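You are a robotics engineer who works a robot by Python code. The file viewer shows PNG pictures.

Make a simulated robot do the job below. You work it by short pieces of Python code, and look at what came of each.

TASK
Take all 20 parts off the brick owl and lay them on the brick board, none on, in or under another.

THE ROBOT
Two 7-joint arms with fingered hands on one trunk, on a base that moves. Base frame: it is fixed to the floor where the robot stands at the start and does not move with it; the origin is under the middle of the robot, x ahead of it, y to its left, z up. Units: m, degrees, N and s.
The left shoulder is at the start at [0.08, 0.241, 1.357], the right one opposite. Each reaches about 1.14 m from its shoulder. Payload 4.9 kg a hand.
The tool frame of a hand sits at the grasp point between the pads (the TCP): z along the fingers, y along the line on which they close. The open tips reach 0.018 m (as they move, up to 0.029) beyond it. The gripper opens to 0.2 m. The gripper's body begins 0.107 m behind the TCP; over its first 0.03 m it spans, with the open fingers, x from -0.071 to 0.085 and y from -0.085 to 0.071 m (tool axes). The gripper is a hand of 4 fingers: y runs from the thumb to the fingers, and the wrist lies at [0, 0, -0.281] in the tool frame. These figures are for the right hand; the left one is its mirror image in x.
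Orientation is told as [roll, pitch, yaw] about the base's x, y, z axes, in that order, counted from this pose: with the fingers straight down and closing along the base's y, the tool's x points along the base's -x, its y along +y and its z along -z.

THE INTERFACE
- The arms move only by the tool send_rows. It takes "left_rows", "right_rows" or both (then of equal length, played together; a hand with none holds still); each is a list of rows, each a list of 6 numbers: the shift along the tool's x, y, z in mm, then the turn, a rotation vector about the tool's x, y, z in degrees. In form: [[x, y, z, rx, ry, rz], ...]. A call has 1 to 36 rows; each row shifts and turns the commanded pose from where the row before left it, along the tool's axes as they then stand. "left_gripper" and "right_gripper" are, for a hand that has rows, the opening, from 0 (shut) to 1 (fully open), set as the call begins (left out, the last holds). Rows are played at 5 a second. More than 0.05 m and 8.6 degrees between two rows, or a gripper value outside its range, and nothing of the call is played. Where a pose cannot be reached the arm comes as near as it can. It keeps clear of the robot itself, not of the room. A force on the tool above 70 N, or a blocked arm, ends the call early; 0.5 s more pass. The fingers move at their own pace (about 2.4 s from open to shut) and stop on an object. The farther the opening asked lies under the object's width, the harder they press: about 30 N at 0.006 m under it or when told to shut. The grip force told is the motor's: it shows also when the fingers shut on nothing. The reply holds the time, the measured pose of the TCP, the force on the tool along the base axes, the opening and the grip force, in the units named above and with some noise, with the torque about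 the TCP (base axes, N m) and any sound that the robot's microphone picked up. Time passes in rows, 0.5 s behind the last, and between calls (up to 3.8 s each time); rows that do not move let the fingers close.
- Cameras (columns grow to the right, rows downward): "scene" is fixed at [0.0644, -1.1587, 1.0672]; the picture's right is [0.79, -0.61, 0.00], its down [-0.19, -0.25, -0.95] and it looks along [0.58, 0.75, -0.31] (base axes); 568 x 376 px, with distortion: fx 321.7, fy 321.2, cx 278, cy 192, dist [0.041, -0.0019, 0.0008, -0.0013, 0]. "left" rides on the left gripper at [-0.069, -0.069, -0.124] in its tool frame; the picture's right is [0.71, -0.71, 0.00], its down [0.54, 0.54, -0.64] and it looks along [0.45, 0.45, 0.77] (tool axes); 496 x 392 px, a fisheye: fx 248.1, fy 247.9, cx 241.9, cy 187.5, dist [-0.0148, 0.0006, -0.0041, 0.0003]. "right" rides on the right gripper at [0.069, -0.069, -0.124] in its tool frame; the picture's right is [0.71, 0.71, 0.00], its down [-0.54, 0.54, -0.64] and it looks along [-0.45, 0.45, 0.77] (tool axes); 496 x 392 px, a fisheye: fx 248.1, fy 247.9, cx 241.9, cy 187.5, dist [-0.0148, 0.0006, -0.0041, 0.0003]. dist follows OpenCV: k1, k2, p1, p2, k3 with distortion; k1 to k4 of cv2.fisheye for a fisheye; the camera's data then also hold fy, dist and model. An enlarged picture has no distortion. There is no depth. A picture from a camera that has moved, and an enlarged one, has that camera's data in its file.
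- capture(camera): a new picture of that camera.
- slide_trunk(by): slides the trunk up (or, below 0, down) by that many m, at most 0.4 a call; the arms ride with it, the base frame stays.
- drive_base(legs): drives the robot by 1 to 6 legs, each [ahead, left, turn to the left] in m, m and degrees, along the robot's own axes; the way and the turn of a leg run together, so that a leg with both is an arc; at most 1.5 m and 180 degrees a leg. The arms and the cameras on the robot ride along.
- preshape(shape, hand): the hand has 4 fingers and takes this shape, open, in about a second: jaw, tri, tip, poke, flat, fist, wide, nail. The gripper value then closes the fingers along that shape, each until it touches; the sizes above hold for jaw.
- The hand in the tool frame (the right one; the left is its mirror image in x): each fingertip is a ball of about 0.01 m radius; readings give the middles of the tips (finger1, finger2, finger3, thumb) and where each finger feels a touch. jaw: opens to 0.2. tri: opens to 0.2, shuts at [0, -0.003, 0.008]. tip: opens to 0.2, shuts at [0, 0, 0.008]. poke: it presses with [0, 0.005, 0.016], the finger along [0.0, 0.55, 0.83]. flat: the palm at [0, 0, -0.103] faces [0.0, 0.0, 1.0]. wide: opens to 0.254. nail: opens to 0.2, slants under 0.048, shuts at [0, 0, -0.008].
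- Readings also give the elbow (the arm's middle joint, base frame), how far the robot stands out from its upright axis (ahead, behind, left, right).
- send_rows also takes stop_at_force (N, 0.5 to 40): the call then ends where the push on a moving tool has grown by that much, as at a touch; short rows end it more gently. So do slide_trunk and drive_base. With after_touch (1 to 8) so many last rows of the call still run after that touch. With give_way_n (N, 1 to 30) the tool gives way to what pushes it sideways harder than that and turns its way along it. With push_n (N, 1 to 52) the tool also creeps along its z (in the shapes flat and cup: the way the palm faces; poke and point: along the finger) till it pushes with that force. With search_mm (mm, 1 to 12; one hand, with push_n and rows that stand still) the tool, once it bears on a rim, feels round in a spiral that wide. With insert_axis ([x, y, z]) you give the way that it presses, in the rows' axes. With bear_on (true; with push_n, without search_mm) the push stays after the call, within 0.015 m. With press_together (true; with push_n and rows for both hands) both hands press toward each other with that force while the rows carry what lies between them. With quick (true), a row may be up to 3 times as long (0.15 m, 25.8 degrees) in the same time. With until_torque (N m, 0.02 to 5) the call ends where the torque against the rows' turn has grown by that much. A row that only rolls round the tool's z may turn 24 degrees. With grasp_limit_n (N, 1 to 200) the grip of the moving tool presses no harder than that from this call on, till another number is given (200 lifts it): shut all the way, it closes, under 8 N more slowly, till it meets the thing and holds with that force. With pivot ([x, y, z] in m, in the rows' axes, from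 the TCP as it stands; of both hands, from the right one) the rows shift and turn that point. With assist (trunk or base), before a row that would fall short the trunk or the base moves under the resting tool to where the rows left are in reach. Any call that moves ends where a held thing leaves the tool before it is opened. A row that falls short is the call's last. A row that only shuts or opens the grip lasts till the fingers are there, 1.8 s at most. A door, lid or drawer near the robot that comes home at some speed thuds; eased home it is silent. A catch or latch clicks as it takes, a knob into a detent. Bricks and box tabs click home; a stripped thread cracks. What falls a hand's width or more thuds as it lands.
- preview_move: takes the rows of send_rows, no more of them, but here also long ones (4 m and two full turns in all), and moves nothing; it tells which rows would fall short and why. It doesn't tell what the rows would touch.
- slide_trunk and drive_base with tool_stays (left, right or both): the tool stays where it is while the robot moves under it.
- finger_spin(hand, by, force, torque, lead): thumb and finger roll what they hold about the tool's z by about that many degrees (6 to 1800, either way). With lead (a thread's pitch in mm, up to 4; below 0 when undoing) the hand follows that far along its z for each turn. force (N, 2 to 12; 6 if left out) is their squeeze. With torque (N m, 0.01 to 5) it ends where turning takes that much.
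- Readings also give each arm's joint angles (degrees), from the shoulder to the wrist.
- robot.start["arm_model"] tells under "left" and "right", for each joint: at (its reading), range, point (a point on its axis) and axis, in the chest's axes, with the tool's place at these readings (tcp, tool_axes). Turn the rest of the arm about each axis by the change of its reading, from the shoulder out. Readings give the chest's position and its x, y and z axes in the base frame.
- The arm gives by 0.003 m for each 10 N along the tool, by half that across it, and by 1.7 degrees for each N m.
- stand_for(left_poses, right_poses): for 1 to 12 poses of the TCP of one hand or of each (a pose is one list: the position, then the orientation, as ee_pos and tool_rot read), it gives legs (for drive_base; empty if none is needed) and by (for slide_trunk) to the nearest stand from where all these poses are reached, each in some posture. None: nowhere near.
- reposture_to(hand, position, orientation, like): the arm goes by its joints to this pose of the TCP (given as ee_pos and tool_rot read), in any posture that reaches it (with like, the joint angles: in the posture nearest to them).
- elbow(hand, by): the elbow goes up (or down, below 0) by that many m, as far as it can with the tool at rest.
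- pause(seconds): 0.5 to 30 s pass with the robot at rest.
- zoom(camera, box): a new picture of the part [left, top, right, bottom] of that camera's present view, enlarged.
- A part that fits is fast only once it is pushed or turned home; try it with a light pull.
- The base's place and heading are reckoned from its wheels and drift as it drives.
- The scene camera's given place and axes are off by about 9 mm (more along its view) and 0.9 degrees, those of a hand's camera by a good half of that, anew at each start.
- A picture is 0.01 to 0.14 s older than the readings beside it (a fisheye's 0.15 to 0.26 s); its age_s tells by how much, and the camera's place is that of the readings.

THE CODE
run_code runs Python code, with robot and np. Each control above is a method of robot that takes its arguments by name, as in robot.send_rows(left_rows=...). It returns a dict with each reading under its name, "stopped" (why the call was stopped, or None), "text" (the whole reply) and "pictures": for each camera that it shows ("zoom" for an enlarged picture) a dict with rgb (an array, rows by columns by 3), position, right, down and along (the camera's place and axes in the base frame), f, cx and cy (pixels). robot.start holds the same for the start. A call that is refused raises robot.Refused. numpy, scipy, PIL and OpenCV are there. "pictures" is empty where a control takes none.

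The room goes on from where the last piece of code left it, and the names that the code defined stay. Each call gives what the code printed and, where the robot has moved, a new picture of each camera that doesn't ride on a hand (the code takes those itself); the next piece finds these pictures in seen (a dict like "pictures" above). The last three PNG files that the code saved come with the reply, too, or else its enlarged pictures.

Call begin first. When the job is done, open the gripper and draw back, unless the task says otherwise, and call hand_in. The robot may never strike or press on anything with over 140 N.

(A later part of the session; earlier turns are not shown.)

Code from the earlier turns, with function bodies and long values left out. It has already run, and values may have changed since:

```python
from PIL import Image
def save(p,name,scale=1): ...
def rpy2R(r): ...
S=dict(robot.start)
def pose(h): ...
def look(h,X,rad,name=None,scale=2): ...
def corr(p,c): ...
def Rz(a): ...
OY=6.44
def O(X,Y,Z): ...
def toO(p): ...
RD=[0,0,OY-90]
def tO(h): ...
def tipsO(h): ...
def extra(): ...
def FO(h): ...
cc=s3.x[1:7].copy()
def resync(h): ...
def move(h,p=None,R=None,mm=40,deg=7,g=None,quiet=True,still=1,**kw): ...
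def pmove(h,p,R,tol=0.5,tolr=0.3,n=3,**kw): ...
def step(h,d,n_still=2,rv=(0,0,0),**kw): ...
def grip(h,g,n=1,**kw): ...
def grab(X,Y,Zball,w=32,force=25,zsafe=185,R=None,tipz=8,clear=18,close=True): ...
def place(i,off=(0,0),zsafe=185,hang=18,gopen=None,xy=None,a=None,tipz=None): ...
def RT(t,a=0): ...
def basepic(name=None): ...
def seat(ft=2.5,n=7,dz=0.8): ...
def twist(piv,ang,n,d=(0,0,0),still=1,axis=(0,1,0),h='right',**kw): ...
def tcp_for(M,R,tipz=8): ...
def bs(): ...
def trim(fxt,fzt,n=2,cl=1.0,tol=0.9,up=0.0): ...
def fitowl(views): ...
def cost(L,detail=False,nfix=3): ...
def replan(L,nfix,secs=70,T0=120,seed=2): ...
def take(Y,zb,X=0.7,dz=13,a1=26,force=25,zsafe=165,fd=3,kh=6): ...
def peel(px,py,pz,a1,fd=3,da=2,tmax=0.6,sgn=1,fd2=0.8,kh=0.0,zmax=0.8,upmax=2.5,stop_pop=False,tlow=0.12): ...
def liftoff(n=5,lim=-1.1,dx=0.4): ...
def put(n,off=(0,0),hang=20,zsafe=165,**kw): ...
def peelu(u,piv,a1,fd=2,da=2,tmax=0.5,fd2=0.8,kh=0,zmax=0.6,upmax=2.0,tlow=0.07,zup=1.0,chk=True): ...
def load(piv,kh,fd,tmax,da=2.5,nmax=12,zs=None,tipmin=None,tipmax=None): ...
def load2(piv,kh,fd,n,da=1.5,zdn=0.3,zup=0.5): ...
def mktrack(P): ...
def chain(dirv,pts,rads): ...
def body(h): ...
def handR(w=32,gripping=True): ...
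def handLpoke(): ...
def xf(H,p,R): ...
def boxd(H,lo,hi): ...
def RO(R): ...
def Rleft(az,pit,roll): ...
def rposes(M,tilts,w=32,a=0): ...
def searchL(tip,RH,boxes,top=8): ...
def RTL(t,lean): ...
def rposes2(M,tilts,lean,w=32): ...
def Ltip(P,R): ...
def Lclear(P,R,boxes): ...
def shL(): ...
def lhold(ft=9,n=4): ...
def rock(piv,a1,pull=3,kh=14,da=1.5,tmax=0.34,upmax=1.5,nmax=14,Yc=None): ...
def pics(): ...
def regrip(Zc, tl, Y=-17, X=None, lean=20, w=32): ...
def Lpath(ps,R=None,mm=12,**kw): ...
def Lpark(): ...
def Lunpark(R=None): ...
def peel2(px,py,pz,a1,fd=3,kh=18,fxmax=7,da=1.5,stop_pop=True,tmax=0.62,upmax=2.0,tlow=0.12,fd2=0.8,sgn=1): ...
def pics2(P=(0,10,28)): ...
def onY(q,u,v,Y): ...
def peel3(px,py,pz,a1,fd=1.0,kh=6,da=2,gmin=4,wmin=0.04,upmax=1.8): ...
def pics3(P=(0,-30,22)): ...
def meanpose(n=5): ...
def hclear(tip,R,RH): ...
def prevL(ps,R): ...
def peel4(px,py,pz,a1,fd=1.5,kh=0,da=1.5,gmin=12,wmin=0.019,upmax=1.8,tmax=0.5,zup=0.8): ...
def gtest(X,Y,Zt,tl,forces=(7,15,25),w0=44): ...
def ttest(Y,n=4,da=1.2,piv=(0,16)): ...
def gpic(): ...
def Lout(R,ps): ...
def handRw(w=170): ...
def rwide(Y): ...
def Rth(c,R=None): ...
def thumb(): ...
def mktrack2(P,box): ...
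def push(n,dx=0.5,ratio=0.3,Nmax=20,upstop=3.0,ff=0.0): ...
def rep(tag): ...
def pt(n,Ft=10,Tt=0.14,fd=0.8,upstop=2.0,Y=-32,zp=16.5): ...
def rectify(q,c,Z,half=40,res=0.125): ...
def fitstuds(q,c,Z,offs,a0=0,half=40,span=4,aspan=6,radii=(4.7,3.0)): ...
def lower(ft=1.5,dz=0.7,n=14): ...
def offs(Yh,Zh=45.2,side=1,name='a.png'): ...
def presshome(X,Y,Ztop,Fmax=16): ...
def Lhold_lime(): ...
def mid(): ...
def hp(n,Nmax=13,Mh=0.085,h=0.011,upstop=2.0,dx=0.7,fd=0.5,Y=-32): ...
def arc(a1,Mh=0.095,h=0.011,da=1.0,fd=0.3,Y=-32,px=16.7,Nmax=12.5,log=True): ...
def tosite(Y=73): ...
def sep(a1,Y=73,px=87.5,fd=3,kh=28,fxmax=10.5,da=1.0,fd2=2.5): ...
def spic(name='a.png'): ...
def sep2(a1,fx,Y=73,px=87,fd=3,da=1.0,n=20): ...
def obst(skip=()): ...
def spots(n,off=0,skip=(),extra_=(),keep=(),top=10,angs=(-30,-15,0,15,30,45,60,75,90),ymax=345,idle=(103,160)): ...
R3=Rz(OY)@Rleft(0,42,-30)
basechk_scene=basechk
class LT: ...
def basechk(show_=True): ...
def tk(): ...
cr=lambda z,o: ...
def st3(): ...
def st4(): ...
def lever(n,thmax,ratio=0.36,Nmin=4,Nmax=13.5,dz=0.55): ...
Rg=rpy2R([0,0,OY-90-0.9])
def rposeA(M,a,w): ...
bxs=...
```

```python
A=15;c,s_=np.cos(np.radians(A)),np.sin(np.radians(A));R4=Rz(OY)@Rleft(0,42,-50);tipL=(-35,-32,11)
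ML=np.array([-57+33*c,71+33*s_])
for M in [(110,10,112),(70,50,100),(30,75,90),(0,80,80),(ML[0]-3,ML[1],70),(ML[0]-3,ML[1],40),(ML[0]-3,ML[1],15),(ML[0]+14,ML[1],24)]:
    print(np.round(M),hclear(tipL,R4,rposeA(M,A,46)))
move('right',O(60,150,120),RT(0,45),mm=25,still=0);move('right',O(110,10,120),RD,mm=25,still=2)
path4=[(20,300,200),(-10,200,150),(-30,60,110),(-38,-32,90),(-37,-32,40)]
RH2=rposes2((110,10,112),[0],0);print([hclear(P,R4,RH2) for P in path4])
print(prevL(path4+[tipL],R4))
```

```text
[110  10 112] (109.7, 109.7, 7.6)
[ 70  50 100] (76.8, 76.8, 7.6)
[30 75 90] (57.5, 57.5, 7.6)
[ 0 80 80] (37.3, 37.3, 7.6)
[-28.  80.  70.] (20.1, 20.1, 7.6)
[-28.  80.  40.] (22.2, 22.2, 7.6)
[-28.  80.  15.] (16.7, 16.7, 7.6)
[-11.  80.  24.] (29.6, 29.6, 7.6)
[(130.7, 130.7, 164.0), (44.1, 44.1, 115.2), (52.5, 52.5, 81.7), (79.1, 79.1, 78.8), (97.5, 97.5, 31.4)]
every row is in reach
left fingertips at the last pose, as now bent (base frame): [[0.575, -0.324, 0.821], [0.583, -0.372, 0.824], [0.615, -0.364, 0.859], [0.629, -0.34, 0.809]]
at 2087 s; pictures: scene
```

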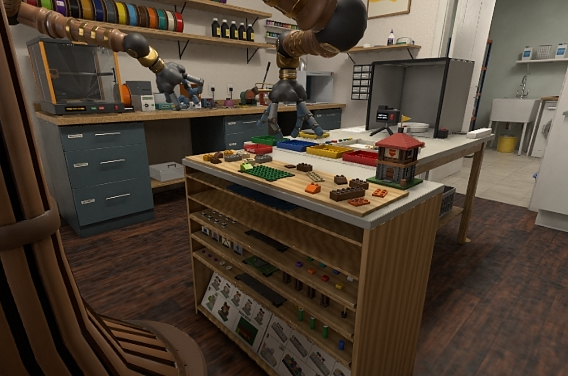

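```python
Lpath(path4[:1],R4,mm=30);Lpath(path4[1:4],R4,mm=22);print(S['left_joint angles'],extra())
pmove('left',Ltip((-37,-32,55),R4),R4,n=2,mm=10)
Lpath([(-35,-32,30)],R4,mm=5,stop_at_force=3)
pmove('left',Ltip((-34,-32,23),R4),R4,n=2,mm=4);shL()
r=move('left',Ltip((-33.5,-32,8),R4),R4,mm=1.2,stop_at_force=3,still=0);shL();lhold(7,4)
print(S.get('left_touch'),FO('left'))
p=robot.capture(camera='left')['pictures']['left'];save(p,'b.png',1.6)
z=look('scene',O(-20,0,20),0.11,'a.png',1.5)
```

```text
L tip [20.0, 301.0, 201.2] F [0.3 0.3 0.7] [] []
L tip [-40.3, -32.0, 89.9] F [0.3 0.5 0.9] [] []
[31.2, 37.1, -107.0, 123.6, -13.0, -101.7, -52.3] []
L tip [-37.0, -32.9, 29.1] F [-0.1  0.3  0. ] [] []
L tip [-34.8, -33.0, 24.2] F [ 0.3 -0.2 -0. ] [] []
L tip [-34.8, -33.6, 12.2] F [0.4 0.8 4.3] [] []
L tip [-35.7, -32.5, 12.5] F [-1.   1.6  7.1] [] []
None (array([-1. ,  1.6,  7.1]), array([-0.02,  0.22, -0.02]))
at 2105 s; pictures: scene, b.png, a.png
```

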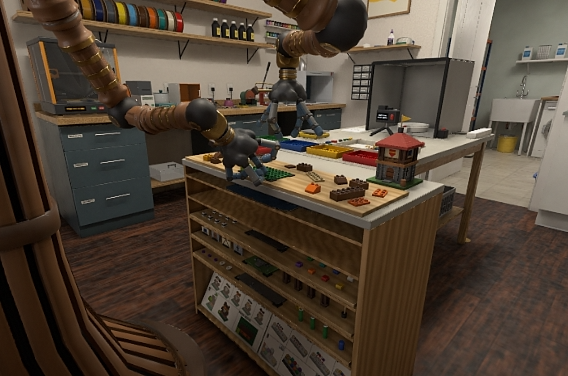

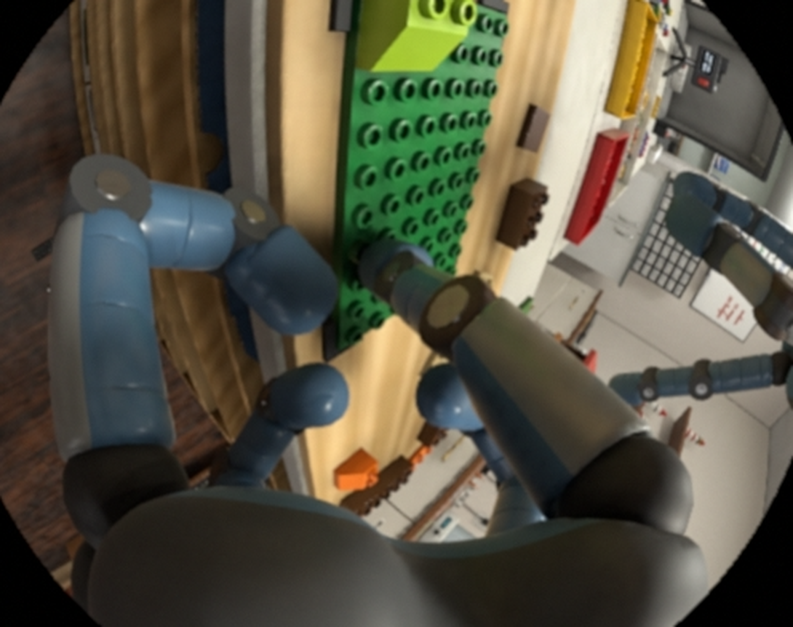

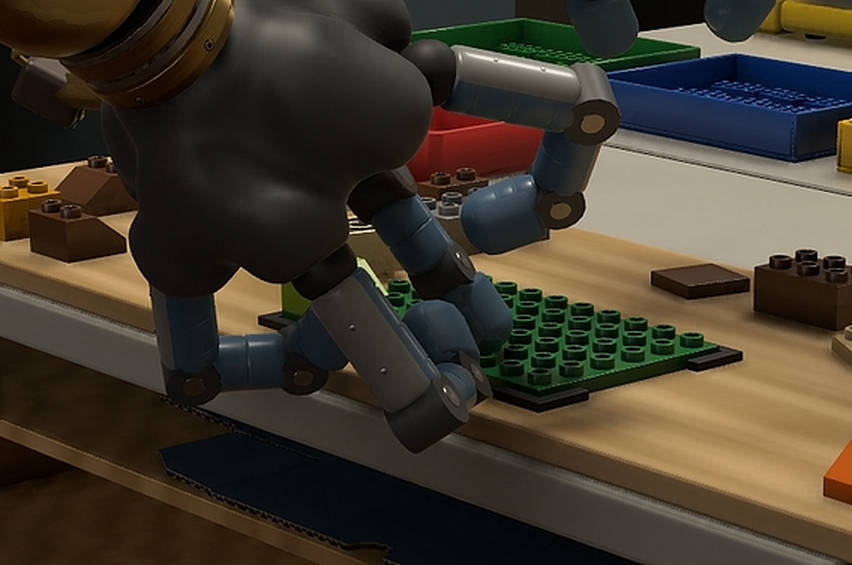

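```python
for i in range(3):
    step('left',[0,0,0],0);print(tO('left'),FO('left'))
RA=RT(0,A)
move('right',O(70,50,110),RA,mm=20,g=46/200,still=0);move('right',O(10,80,95),RA,mm=15,still=1)
pmove('right',O(ML[0]-3,ML[1],60),RA,n=3,mm=8,tol=0.4);print(tipsO('right'),extra());shL()
zr=look('right',O(-32,68,15),0.06,'c.png',1.4)
q=corr(zr,cc);pl,im=fitstuds(q,(-31,72),22.6,[(-8,0),(8,0)],aspan=0.01);print(pl)
z=look('scene',O(-20,20,40),0.13,'a.png',1.5)
```

```text
None (array([-1.8,  1.8,  7.3]), array([-0.04,  0.27, -0.03]))
None (array([-1.8,  1.3,  7.2]), array([-0.02,  0.23, -0.05]))
None (array([-1.3,  1.7,  6.8]), array([0.01, 0.21, 0.01]))
[[-67.2, 221.3, 74.1], [2.0, 89.1, 53.2], [8.5, -60.8, 73.8], [-61.6, 72.1, 51.9]] []
L tip [-35.8, -32.5, 12.5] F [-1.8  1.9  6.9] [] []
[-28.61  70.    -0.54]
at 2111 s; pictures: scene, c.png, a.png
```

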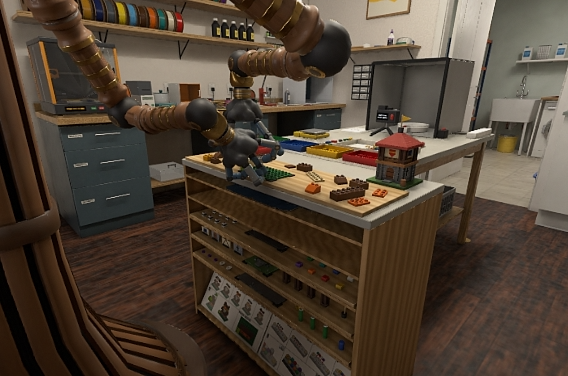

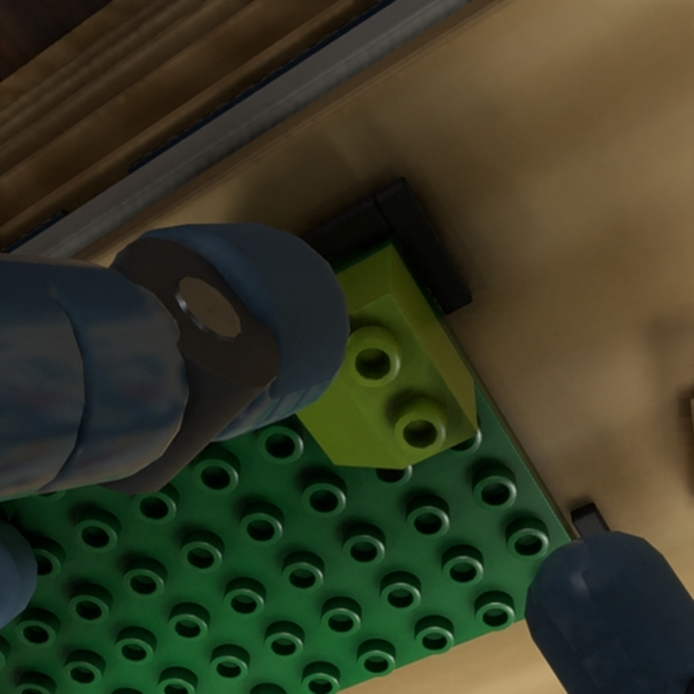

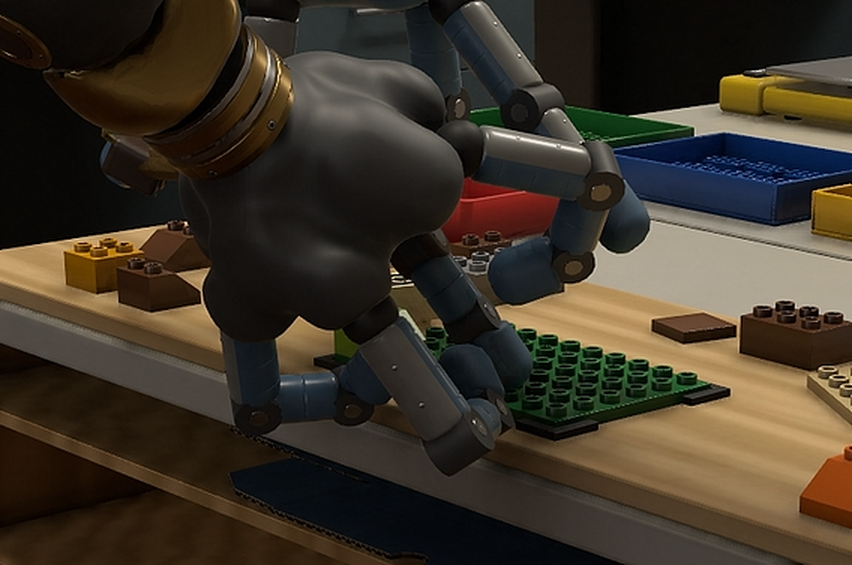

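```python
pmove('right',O(ML[0]-2,ML[1]-2,45),RA,n=2,mm=5,tol=0.4)
r=move('right',O(ML[0]-2,ML[1]-2,22),RA,mm=2,stop_at_force=2,still=2);rep('down');print(tipsO('right'))
lhold(14,10)
print([l for l in S['text'].split('\n') if 'touch' in l or 'left_f' in l]);print(FO('left'))
zl=robot.zoom(camera='left',box=[190,0,330,110])['pictures']['zoom'];save(zl,'b.png',1.4)
zr=look('right',O(-32,68,15),0.06,'c.png',1.4)
```

```text
down Z 21.5 w 0.0459 gf 0.0 centres 65.9 [0.0002, 0.0328, 0.0072] [0.0003, -0.0331, 0.0087] [] [-0.4  0.2 -0.3] []
[[-65.1, 218.3, 35.1], [4.1, 86.0, 14.2], [10.6, -63.9, 34.8], [-59.6, 69.0, 12.9]]
L tip [-35.1, -33.5, 12.0] F [-2.7  2.4 13.4] [[-28.6, -29.5, 2.7]] []
['left_fingertips: [[-0.034, -0.0006, -0.0383], [-0.0003, 0.0346, -0.0383], [0.0343, 0.0006, -0.0387], [0.0001, 0.0001, 0.007]]', 'left_touch: [-, -, -, [-0.0044, -0.0013, 0.0181]]']
(array([-2.7,  2.4, 13.4]), array([-0.04,  0.43, -0.02]))
at 2120 s; pictures: scene, b.png, c.png
```

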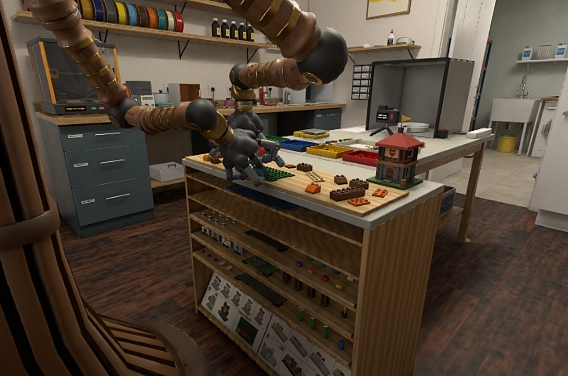

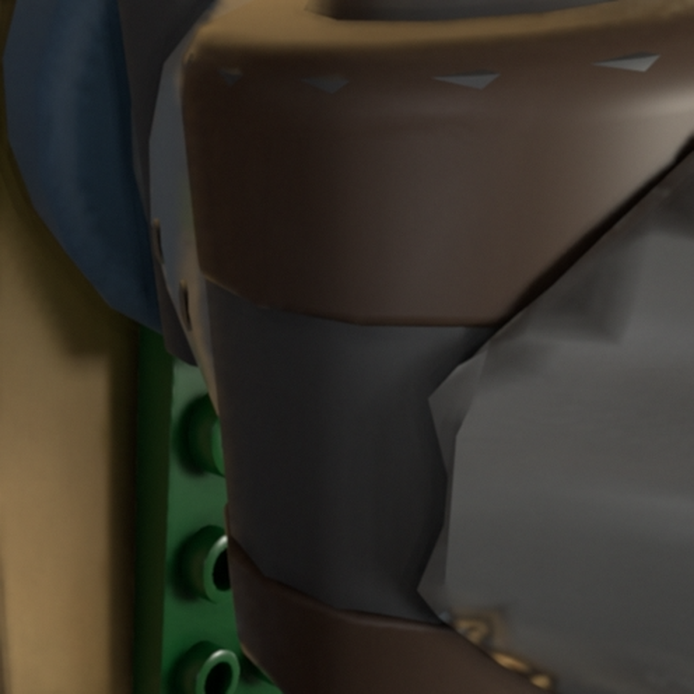

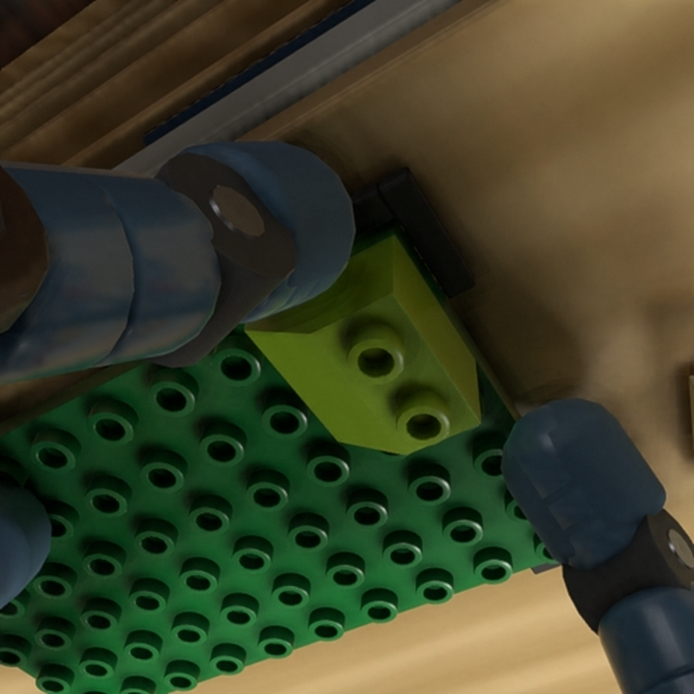

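```python
def st5():
    f,t=FO('right');print('F',f,'thumb',tipsO('right')[3],'touch',(tO('right') or [0]*4)[3],'L',FO('left')[0][[0,2]],*extra());return f
for i in range(16):
    f,t=FO('right')
    if -f[0]>5.8: break
    step('right',[1.0 if -f[0]<4 else 0.7,float(np.clip(0.15*f[1],-.3,.3)),float(np.clip(0.2*f[2],-.3,.3))],2);st5()
print('--- up')
for i in range(9):
    f,t=FO('right')
    step('right',[float(np.clip(0.5*(6.3+f[0]),-.6,.6)),float(np.clip(0.15*f[1],-.3,.3)),0.45],2);f=st5()
    if extra() or f[2]<-4.2 or -f[0]<3.5: break
zr=look('right',O(-32,68,15),0.06,'c.png',1.4)
```

```text
F [0.3 0.2 0.3] thumb [-58.9, 70.2, 13.6] touch 0 L [-2.8 12.9]
F [-0.3  0.  -0. ] thumb [-58.3, 69.1, 15.1] touch 0 L [-3.  13.1]
F [ 0.5 -0.1 -0.1] thumb [-57.1, 69.5, 13.7] touch 0 L [-2.6 13.5]
F [ 0.2 -0.3 -0.1] thumb [-55.5, 70.0, 14.4] touch 0 L [-3.4 13.4]
F [-0.1  0.4  0.2] thumb [-55.6, 68.5, 14.3] touch 0 L [-3.3 12.8]
F [-0.4 -0.   0.5] thumb [-54.4, 69.1, 14.3] touch 0 L [-3.  13.3]
F [-1.4  1.   1. ] thumb [-53.6, 68.9, 13.6] touch 0 L [-2.8 13.3]
F [-2.   1.6  1.7] thumb [-51.6, 69.1, 15.4] touch 0 L [-2.7 12.8]
F [-2.7  1.   1.6] thumb [-51.4, 70.3, 16.4] touch 0 L [-3.1 12.8]
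F [-2.9  2.   1.7] thumb [-52.2, 70.1, 14.2] touch 0 L [-2.8 12.5]
F [-3.8  2.3  2.1] thumb [-50.9, 69.9, 15.3] touch [-45.5, 69.4, 15.8] L [-3.1 12.7]
F [-4.   1.8  2.6] thumb [-50.8, 71.1, 15.3] touch [-45.9, 71.2, 15.7] L [-2.9 12.8]
F [-4.3  1.6  2.2] thumb [-49.6, 72.0, 16.1] touch [-45.2, 71.3, 16.9] L [-3.2 12.8]
F [-5.1  1.8  2.3] thumb [-50.6, 70.8, 17.4] touch [-45.6, 70.4, 18.2] L [-2.8 13.1]
F [-5.4  1.8  2.8] thumb [-50.3, 70.3, 16.9] touch [-46.8, 70.2, 17.1] L [-2.4 12.5]
F [-5.9  2.3  2.3] thumb [-50.3, 70.3, 16.9] touch [-45.9, 69.6, 17.5] L [-2.8 12.7]
--- up
F [-6.   2.5  1.6] thumb [-50.7, 71.4, 17.9] touch [-45.8, 71.9, 17.2] L [-2.6 12.8]
F [-6.   2.   1.9] thumb [-48.7, 72.0, 16.9] touch [-43.3, 72.4, 16.8] L [-2.3 12.7]
F [-5.7  2.4  1.8] thumb [-48.7, 71.8, 16.9] touch [-44.0, 72.6, 17.7] L [-1.3 13.4]
F [-6.4  2.9  1. ] thumb [-49.7, 72.6, 17.9] touch [-44.7, 73.4, 17.8] L [-1.4 12.8]
F [-6.9  2.7  1.6] thumb [-48.7, 73.8, 17.6] touch [-44.4, 73.3, 17.4] L [-1.  13.5]
F [-6.   2.8  1.8] thumb [-50.1, 73.8, 18.9] touch [-44.8, 73.2, 19.1] L [-1.2 13.5]
F [-6.1  3.2  2.5] thumb [-50.1, 73.9, 18.9] touch [-45.1, 73.2, 18.9] L [-1.1 13.3]
F [-6.3  3.   3.4] thumb [-51.4, 74.1, 19.7] touch [-46.3, 74.5, 19.9] L [-0.6 13.2]
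F [-6.2  2.4  3.9] thumb [-49.2, 76.1, 21.0] touch [-45.7, 76.2, 18.7] L [-1.3 13.9]
at 2138 s; pictures: scene, c.png
```

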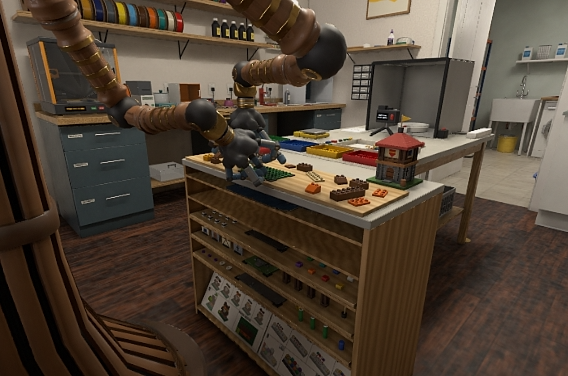

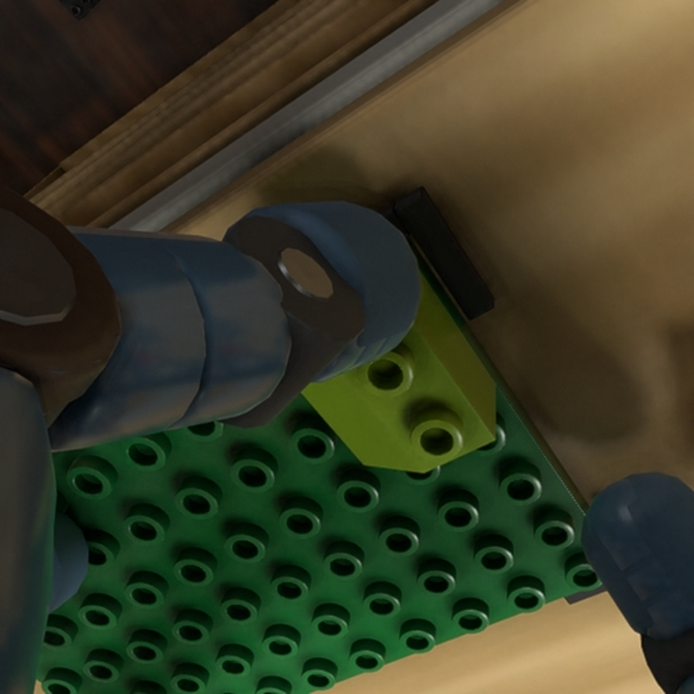

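```python
step('right',[0,0,0],3);print(FO('right'),tO('right'),tipsO('right'),toO(pose('right')[0]))
step('right',[0,0,0],0);print(FO('right'),tO('right'),FO('left'),tO('left'))
p=robot.capture(camera='right')['pictures']['right'];save(p,'c.png',1.6)
p=robot.capture(camera='left')['pictures']['left'];save(p,'b.png',1.6)
z=look('scene',O(-40,20,80),0.2,'a.png',1.5)
```

```text
(array([-6. ,  2.9,  5.3]), array([-0.16, -0.04, -0.06])) [None, None, None, [-45.2, 75.7, 18.2]] [[-50.7, 226.0, 44.0], [17.7, 93.4, 22.8], [23.6, -56.5, 43.3], [-49.1, 76.2, 21.4]] [-13.8808  84.8268  30.2   ]
(array([-6. ,  2.9,  5.7]), array([-0.12, -0.04, -0.03])) [None, None, None, [-43.7, 74.9, 19.0]] (array([-1.5,  0.4, 13.6]), array([0.04, 0.55, 0.03])) [None, None, None, [-29.3, -28.9, 2.1]]
at 2140 s; pictures: scene, c.png, b.png, a.png
```

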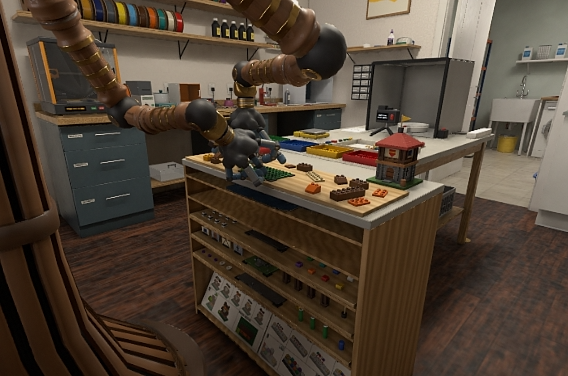

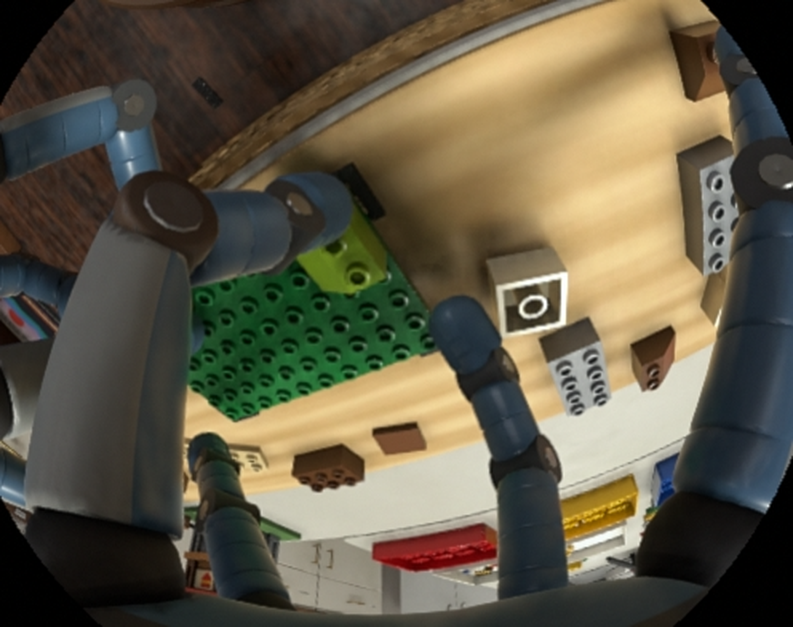

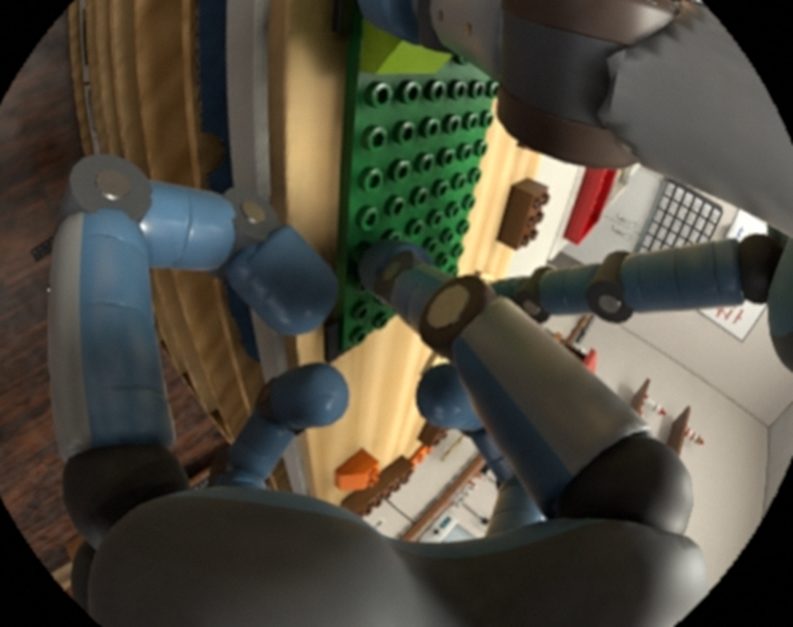

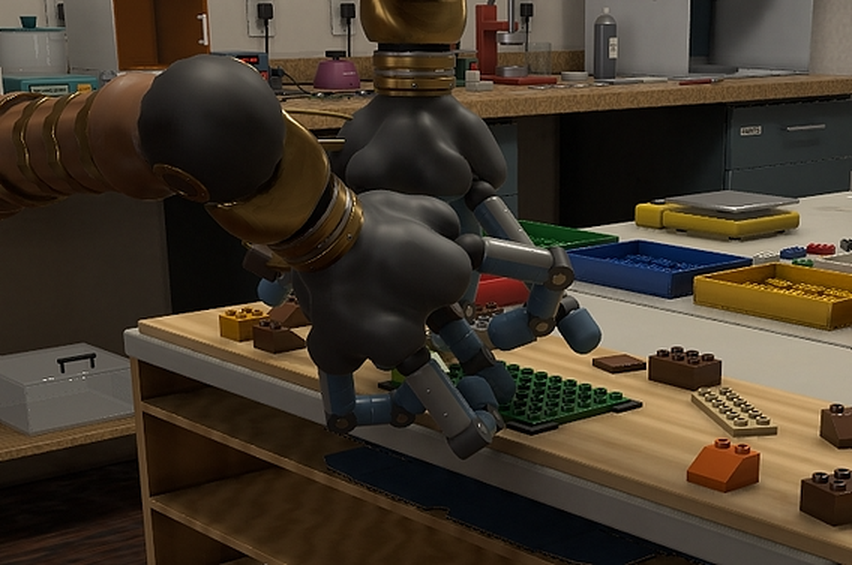

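```python
for i in range(9):
    step('right',[-1.5,0,0],2);print(FO('right'),[t for t in (tO('right') or []) if t],tipsO('right')[3],FO('left'))
zr=look('right',O(-32,68,15),0.06,'c.png',1.4)
```

```text
(array([-5.1,  2.5,  5.4]), array([-0.12, -0.06, -0.03])) [[-45.2, 74.1, 19.2]] [-48.4, 74.6, 21.9] (array([-1. , -0.2, 13.3]), array([0.04, 0.5 , 0.05]))
(array([-4.6,  2.7,  4.5]), array([-0.13, -0.11, -0.04])) [[-44.0, 75.0, 21.4]] [-48.5, 74.7, 23.1] (array([-1.5, -0.2, 13.3]), array([0.02, 0.54, 0.  ]))
(array([-3.4,  2.2,  4. ]), array([-0.12, -0.08, -0.03])) [[-44.1, 75.0, 19.1]] [-50.2, 74.5, 22.3] (array([-0.9,  0.2, 13.5]), array([0.03, 0.52, 0.03]))
(array([-3.6,  1.8,  3.8]), array([-0.12, -0.11, -0.01])) [] [-50.9, 73.4, 20.3] (array([-1.1,  0.4, 13.6]), array([0.02, 0.5 , 0.04]))
(array([-2.1,  1.7,  2.8]), array([-0.05, -0.08,  0.02])) [] [-51.7, 74.2, 21.2] (array([-1.3,  0.1, 13.1]), array([0.  , 0.45, 0.04]))
(array([-0.9,  0.7,  0.7]), array([ 0.06,  0.1 , -0.05])) [] [-52.7, 74.4, 21.7] (array([-1.3,  0.4, 13.5]), array([-0.04, -0.62,  0.  ]))
(array([-0.7, -0.1,  0.2]), array([ 0.01,  0.03, -0.03])) [] [-54.4, 73.6, 21.1] (array([-1.5,  0.1, 13.7]), array([0.03, 0.55, 0.04]))
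(array([0.3, 0.4, 0.4]), array([0.01, 0.01, 0.02])) [] [-55.3, 73.4, 20.1] (array([-1.4,  0.6, 13.8]), array([0.03, 0.51, 0.06]))
(array([-0. ,  0. ,  0.2]), array([ 0.04,  0.01, -0.02])) [] [-56.3, 74.9, 20.2] (array([-2. , -0.2, 13.8]), array([0.07, 0.48, 0.02]))
at 2146 s; pictures: scene, c.png
```

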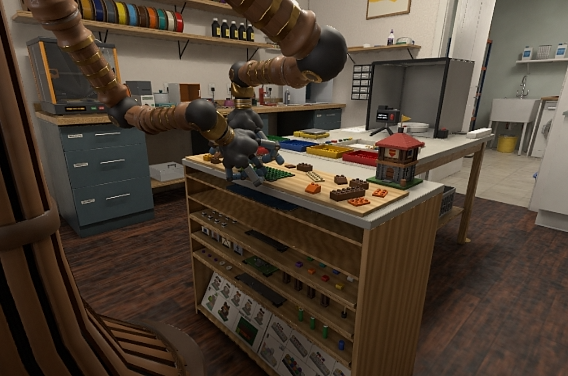

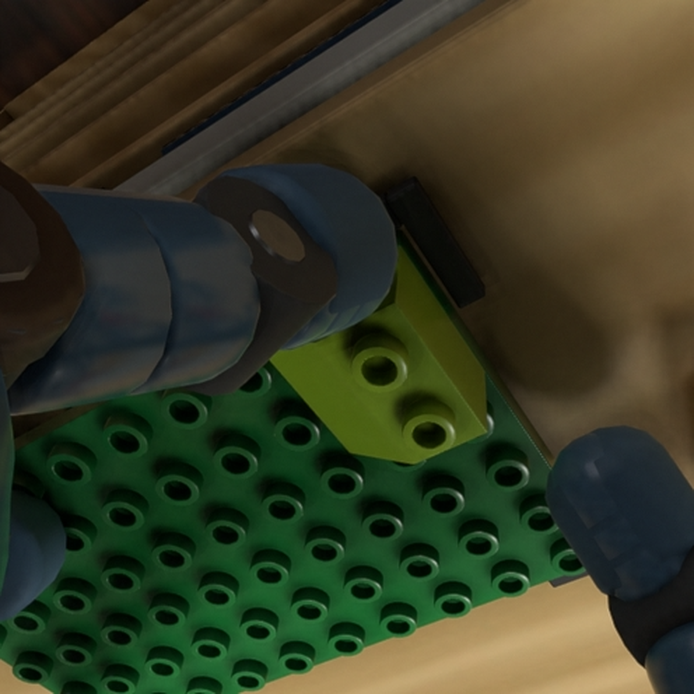

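```python
def st6():
    f,t=FO('right');print('F',f,'T',t,'thumb',tipsO('right')[3],'touch',[(i,x) for i,x in enumerate(tO('right') or []) if x],'L',FO('left')[0],*extra());return f
pmove('right',O(-59+33*c,67+33*s_,29),RA,n=2,mm=3,tol=0.4)
r=move('right',O(-59+33*c,67+33*s_,20.5),RA,mm=1.5,stop_at_force=1.5,still=2);st6();print(tipsO('right'))
for i in range(12):
    step('right',[0.9,0,0],2);f=st6()
    if np.linalg.norm(f)>5.5: break
zr=look('right',O(-32,68,15),0.06,'c.png',1.4)
```

```text
F [-0.1  0.   0.1] T [-0.   -0.02  0.  ] thumb [-58.4, 66.2, 13.1] touch [] L [-1.3  0.  13.9]
[[-63.7, 215.3, 34.1], [5.3, 82.9, 13.6], [11.5, -67.0, 34.4], [-58.4, 66.2, 13.1]]
F [0.1 0.7 0.6] T [ 0.01 -0.02  0.01] thumb [-59.1, 68.0, 13.8] touch [] L [-1.5  0.1 13.7]
F [-0.2 -0.2  0.2] T [ 0.02 -0.02  0.  ] thumb [-57.0, 67.5, 12.0] touch [] L [-1.4  0.3 13.7]
F [-0.4  0.2 -0.2] T [0.   0.03 0.01] thumb [-57.1, 68.0, 13.1] touch [] L [-1.1  0.6 13.8]
F [ 0.3 -0.1  0. ] T [ 0.03 -0.   -0.02] thumb [-55.1, 68.4, 13.6] touch [] L [-1.4  0.2 13.7]
F [-0.7  0.3 -0. ] T [ 0.01 -0.04 -0.01] thumb [-54.8, 67.9, 13.6] touch [] L [-1.1  0.1 13.2]
F [-0.5  0.9  0.5] T [-0.01 -0.02 -0.01] thumb [-54.1, 68.1, 13.2] touch [] L [-1.7  0.1 13.8]
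F [-1.7  1.1  1.1] T [ 0.1   0.13 -0.05] thumb [-51.5, 67.2, 12.4] touch [] L [-1.1 -0.  14. ]
F [-2.2  1.4  1.1] T [-0.04 -0.09 -0.02] thumb [-52.7, 66.4, 11.9] touch [] L [-1.3  0.1 13.1]
F [-2.5  2.   1.5] T [-0.07 -0.1  -0.04] thumb [-52.7, 67.5, 12.5] touch [] L [-1.3  0.  13.3]
F [-3.2  1.6  2.1] T [-0.08 -0.1  -0.02] thumb [-51.2, 67.9, 12.4] touch [] L [-1.3 -0.2 13.6]
F [-3.2  2.1  2.2] T [-0.09 -0.13 -0.04] thumb [-50.7, 68.4, 12.3] touch [(3, [-45.6, 67.4, 12.2])] L [-1.2 -0.2 13.9]
F [-3.9  2.2  2.2] T [ 0.12  0.33 -0.15] thumb [-50.2, 68.7, 12.6] touch [] L [-1.2  0.4 14. ]
at 2158 s; pictures: scene, c.png
```

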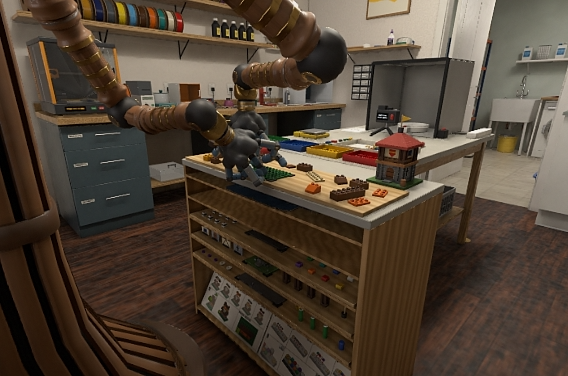

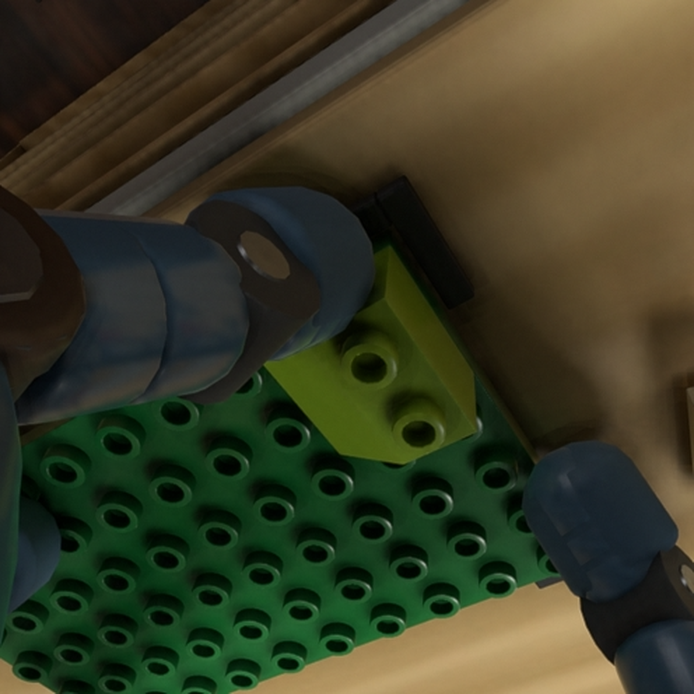

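```python
step('right',[-3,0,0],0);step('right',[-3.5,0,0],2);st6()
for i in range(9):
    step('left',[0,0,0.7],1);out=[]
    for k in range(2): step('left',[0,0,0],0);out.append((FO('left')[0].tolist(),FO('left')[1].tolist(),(tO('left') or [0]*4)[3]))
    print(out)
    if FO('left')[0][2]<1.5: break
```

```text
F [-0.3  0.2 -0.2] T [-0.02  0.    0.01] thumb [-55.1, 68.7, 13.1] touch [] L [-2.   0.8 14. ]
[([-1.3, -0.3, 13.9], [0.01, 0.54, 0.04], [-29.4, -29.4, 2.0]), ([-1.6, -0.0, 14.0], [0.04, 0.55, 0.03], [-29.9, -29.7, 1.1])]
[([-1.7, 1.5, 11.2], [0.04, 0.36, 0.03], 0), ([-2.1, 1.2, 10.4], [0.03, 0.41, 0.01], 0)]
[([-1.8, 1.5, 11.3], [0.02, 0.43, 0.0], 0), ([-1.9, 0.8, 11.1], [0.01, 0.41, 0.03], 0)]
[([-2.0, 1.5, 7.4], [-0.04, 0.29, 0.01], 0), ([-1.4, 1.6, 8.6], [-0.02, 0.23, -0.02], 0)]
[([-1.7, 1.6, 6.7], [-0.05, 0.23, -0.02], 0), ([-2.0, 1.6, 6.9], [-0.03, 0.22, -0.01], 0)]
[([-1.5, 1.5, 7.2], [-0.03, 0.22, -0.03], 0), ([-1.6, 1.6, 7.0], [-0.01, 0.19, -0.01], 0)]
[([-0.9, 0.7, 4.4], [0.01, 0.17, -0.01], 0), ([-0.7, 0.3, 4.4], [-0.01, 0.14, -0.02], 0)]
[([-1.3, 0.8, 3.9], [0.0, 0.13, -0.03], 0), ([-1.3, 1.0, 4.6], [-0.02, 0.11, 0.0], 0)]
[([-1.1, 0.4, 2.7], [0.02, 0.06, 0.0], 0), ([-0.8, 0.6, 2.3], [-0.01, 0.06, 0.01], 0)]
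at 2170 s; pictures: scene
```

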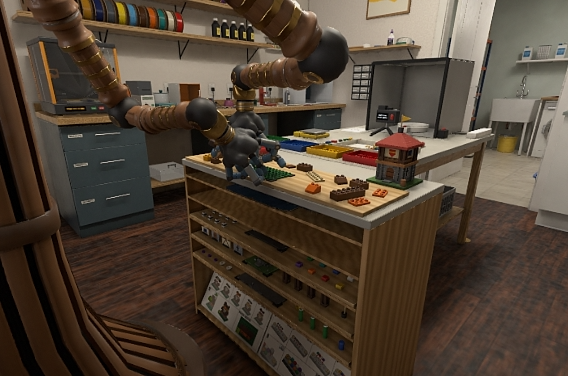

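```python
def lq(tag=''):
    step('left',[0,0,0],0);f,t=FO('left');print(tag,f,t,'ratio %.3f'%(t[1]/max(f[2],0.5)),(tO('left') or [0]*4)[3],tipsO('left')[3]);return f,t
for i in range(12):
    step('left',[0,0,-1.0],1);f,t=lq()
    if f[2]>19: break
for i in range(4):
    step('left',[-0.8,0,0],1);f,t=lq('back')
```

```text
[-1.3  0.7  4. ] [ 0.05 -0.12  0.01] ratio -0.030 0 [-35.3, -34.4, 13.9]
 [-1.1  0.7  5.6] [-0.    0.17  0.02] ratio 0.030 0 [-34.0, -33.0, 13.2]
 [-2.2  0.9  9. ] [-0.02  0.27  0.03] ratio 0.030 0 [-35.5, -32.5, 12.3]
 [-2.3  1.3 10.3] [ 0.01  0.32 -0.02] ratio 0.031 0 [-35.7, -32.5, 12.2]
 [-2.5  1.4 12.3] [0.01 0.45 0.03] ratio 0.037 0 [-36.0, -32.6, 12.1]
 [-2.6  1.2 14.1] [ 0.04  0.5  -0.01] ratio 0.035 0 [-35.2, -33.2, 12.6]
 [-2.6  1.5 16.6] [0.04 0.62 0.  ] ratio 0.037 [-29.3, -28.7, 1.8] [-35.6, -32.8, 11.5]
 [-4.1  1.9 20. ] [0.07 0.72 0.01] ratio 0.036 [-29.2, -29.3, 1.8] [-35.6, -32.9, 11.3]
back [-3.1  0.7 20.5] [0.05 0.74 0.04] ratio 0.036 [-29.3, -28.5, 2.3] [-36.1, -32.7, 11.3]
back [-5.7  2.5 20.6] [-0.    0.68 -0.01] ratio 0.033 [-33.0, -28.1, 0.8] [-38.1, -32.2, 11.2]
back [-4.6  2.3 21. ] [ 0.04  0.69 -0.02] ratio 0.033 [-33.1, -26.8, 2.3] [-38.3, -32.8, 11.4]
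back [-2.2  0.8 21. ] [0.09 0.86 0.01] ratio 0.041 [-32.6, -26.8, 3.6] [-38.7, -32.7, 11.4]
at 2180 s; pictures: scene
```

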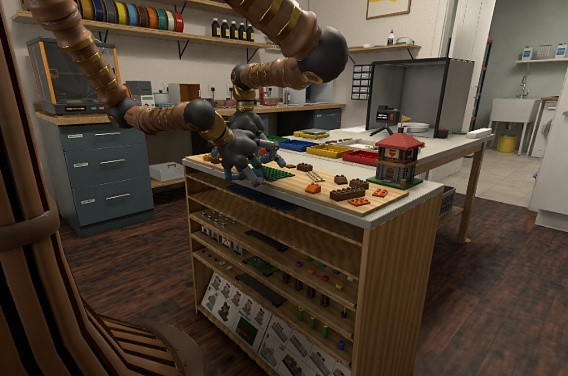

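```python
for i in range(8):
    step('left',[0.4,0,2.2],1)
    if FO('left')[0][2]<0.8 and i>3: break
step('left',[0,0,4],2);resync('left');lq('off')
for i in range(8):
    step('right',[0.7,0,-0.15],0);step('right',[0,0,0],0);f=st6()
    if np.linalg.norm(f)>2.2: break
for i in range(3): step('right',[0,0,0],0);st6()
z=look('scene',O(-20,20,10),0.1,'a.png',1.5)
```

```text
off [-0.4  0.3  0.3] [ 0.    0.03 -0.01] ratio 0.060 0 [-34.4, -33.2, 20.3]
F [-0.3  0.1  0.1] T [0.   0.01 0.  ] thumb [-52.7, 68.7, 14.1] touch [] L [-0.2 -0.   0.2]
F [-0.3  0.1  0.3] T [ 0.    0.01 -0.04] thumb [-53.5, 68.3, 12.6] touch [(3, [-44.3, 68.2, 13.8])] L [-0.   0.1  0.1]
F [-0.6 -0.1 -0.1] T [ 0.01 -0.    0.01] thumb [-53.4, 68.3, 12.5] touch [(3, [-44.5, 69.1, 13.9])] L [-0.3 -0.1  0.1]
F [-2.5 -0.1  0.4] T [-0.03  0.04 -0.01] thumb [-51.9, 68.3, 11.4] touch [(3, [-44.3, 68.6, 10.9])] L [-0.  -0.1  0.1]
F [-2.8  0.4  0.8] T [-0.04  0.09 -0.04] thumb [-52.0, 68.3, 11.3] touch [(3, [-43.6, 68.5, 11.5])] L [0.2 0.1 0. ]
F [-3.4  0.4  0.2] T [0.01 0.06 0.02] thumb [-52.0, 68.1, 11.9] touch [(3, [-43.3, 67.8, 12.5])] L [-0.1 -0.1 -0.2]
F [-3.7  0.3  0.1] T [-0.01  0.04  0.01] thumb [-52.0, 68.1, 11.9] touch [(3, [-44.0, 67.7, 12.0])] L [ 0.3 -0.2 -0. ]
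at 2188 s; pictures: scene, a.png
```

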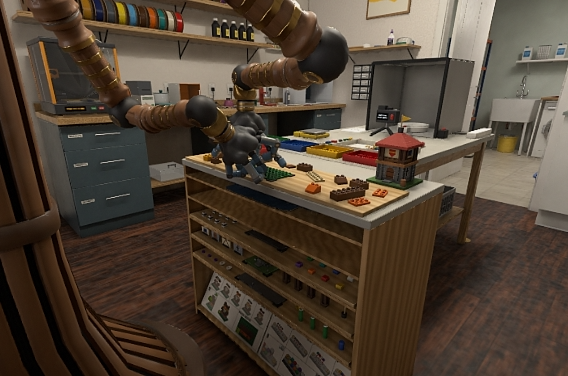

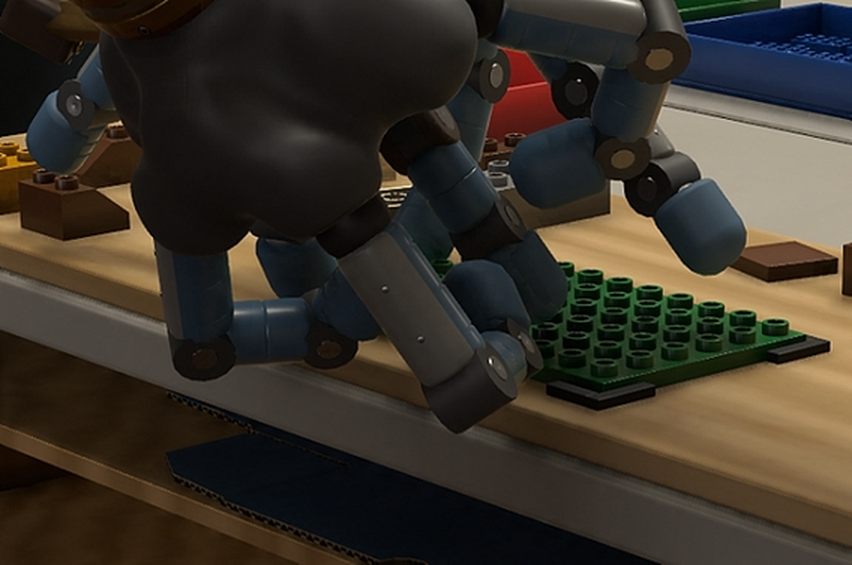

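```python
step('right',[-2.5,0,0],0);step('right',[-2.5,0,0.5],2);st6()
def tryL(X,Y,R,F=7):
    pmove('left',Ltip((X,Y,22),R),R,n=2,mm=4,tol=0.4)
    for i in range(18):
        step('left',[0,0,-1.0],1);f,t=FO('left')
        if f[2]>F: break
    for k in range(3): lq(str((X,Y)))
    return f
def upL():
    for i in range(3): step('left',[0,0,3],0)
    step('left',[0,0,1],2);resync('left')
for X,Y in[(-40,-40),(-40,-32),(-44,-32)]:
    tryL(X,Y,R4);upL()
```

```text
F [-0.1  0.3 -0.2] T [-0.01  0.01  0.  ] thumb [-54.8, 67.9, 11.9] touch [] L [-0.1  0.   0.2]
(-40, -40) [-3.2  2.3 11.4] [-0.03  0.37 -0.04] ratio 0.032 0 [-43.2, -38.4, 13.3]
(-40, -40) [-5.1  3.1 13. ] [-0.06  0.34 -0.07] ratio 0.026 0 [-44.9, -39.8, 12.4]
(-40, -40) [-5.1  4.  12.7] [-0.09  0.35 -0.07] ratio 0.028 0 [-44.9, -39.7, 12.5]
(-40, -32) [-2.3  0.4  6.2] [0.04 0.18 0.01] ratio 0.029 0 [-43.2, -32.0, 15.2]
(-40, -32) [-1.8  1.6  6.8] [0.01 0.18 0.  ] ratio 0.026 0 [-43.3, -32.0, 15.2]
(-40, -32) [-2.4  1.   6.3] [0.03 0.19 0.  ] ratio 0.030 0 [-43.3, -32.0, 15.2]
(-44, -32) [-1.9  0.7  5.9] [ 0.11 -0.19  0.04] ratio -0.032 0 [-46.1, -32.8, 15.6]
(-44, -32) [-1.8  0.8  5.9] [ 0.08 -0.26  0.03] ratio -0.044 0 [-46.2, -32.8, 15.6]
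(-44, -32) [-1.5  0.1  6.2] [ 0.07 -0.26  0.02] ratio -0.042 0 [-46.2, -32.8, 15.6]
at 2219 s; pictures: scene
```

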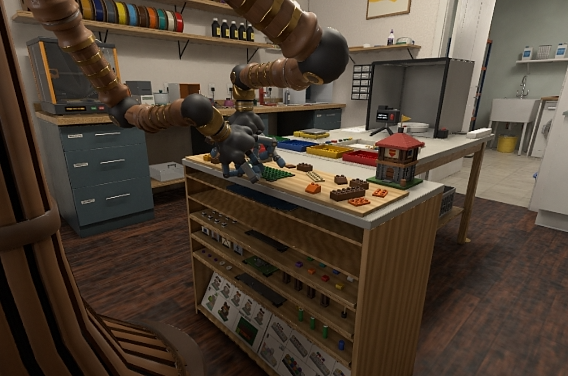

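```python
move('right',O(ML[0]-3,ML[1],60),RA,mm=5,still=0);move('right',O(10,80,95),RA,mm=12,still=0);move('right',O(70,50,110),RA,mm=20,still=0);move('right',O(110,10,120),RD,mm=20,still=1)
Lpath([(-37,-32,40)],R4,mm=6);Lpath(path4[3::-1],R4,mm=25);print(extra())
Lpath([(15,470,215)],R4,mm=30);print(S['left_joint angles'])
basechk=basechk_scene;basechk()
move('right',O(-25,75,100),RD,mm=20,g=46/200,still=2);pmove('right',O(-25,78,85),RD,n=2)
for k in range(3):
    step('right',[0,0,0],1)
    q=corr(look('right',O(-32,68,15),0.06),cc);pl,im=fitstuds(q,(-31,72),23.2,[(-8,0),(8,0)],aspan=0.01);pb,im2=fitstuds(q,(1,64),4.0,[(-8,8),(8,8),(-8,-8),(8,-8),(24,8),(24,-8)],aspan=2);print(pl,pb)
Image.fromarray(np.hstack([im,im2])).save('b.png')
z=look('scene',O(-10,20,10),0.09,'a.png',1.5)
```

```text
L tip [-38.1, -32.7, 40.2] F [ 1.4 -0.1  0.1] [] []
L tip [18.2, 299.6, 200.9] F [-0.6 -0.5  0. ] [] []
[]
L tip [12.9, 468.1, 215.5] F [ 0.1 -0.  -0.5] [] []
[96.9, 79.2, -109.5, 135.8, 29.8, -50.5, -73.9]
base right mm [2.4 2.4 2.6 2.7 2.5] up mm [ 0.1  0.1  0.1  0.1 -0. ]
[-28.27  71.5   -0.16] [ 3.72 63.53  0.04]
[-28.25  71.42  -0.18] [ 3.75 63.5   0.05]
[-28.25  71.39  -0.09] [ 3.75 63.47  0.02]
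at 2238 s; pictures: scene, b.png, a.png
```

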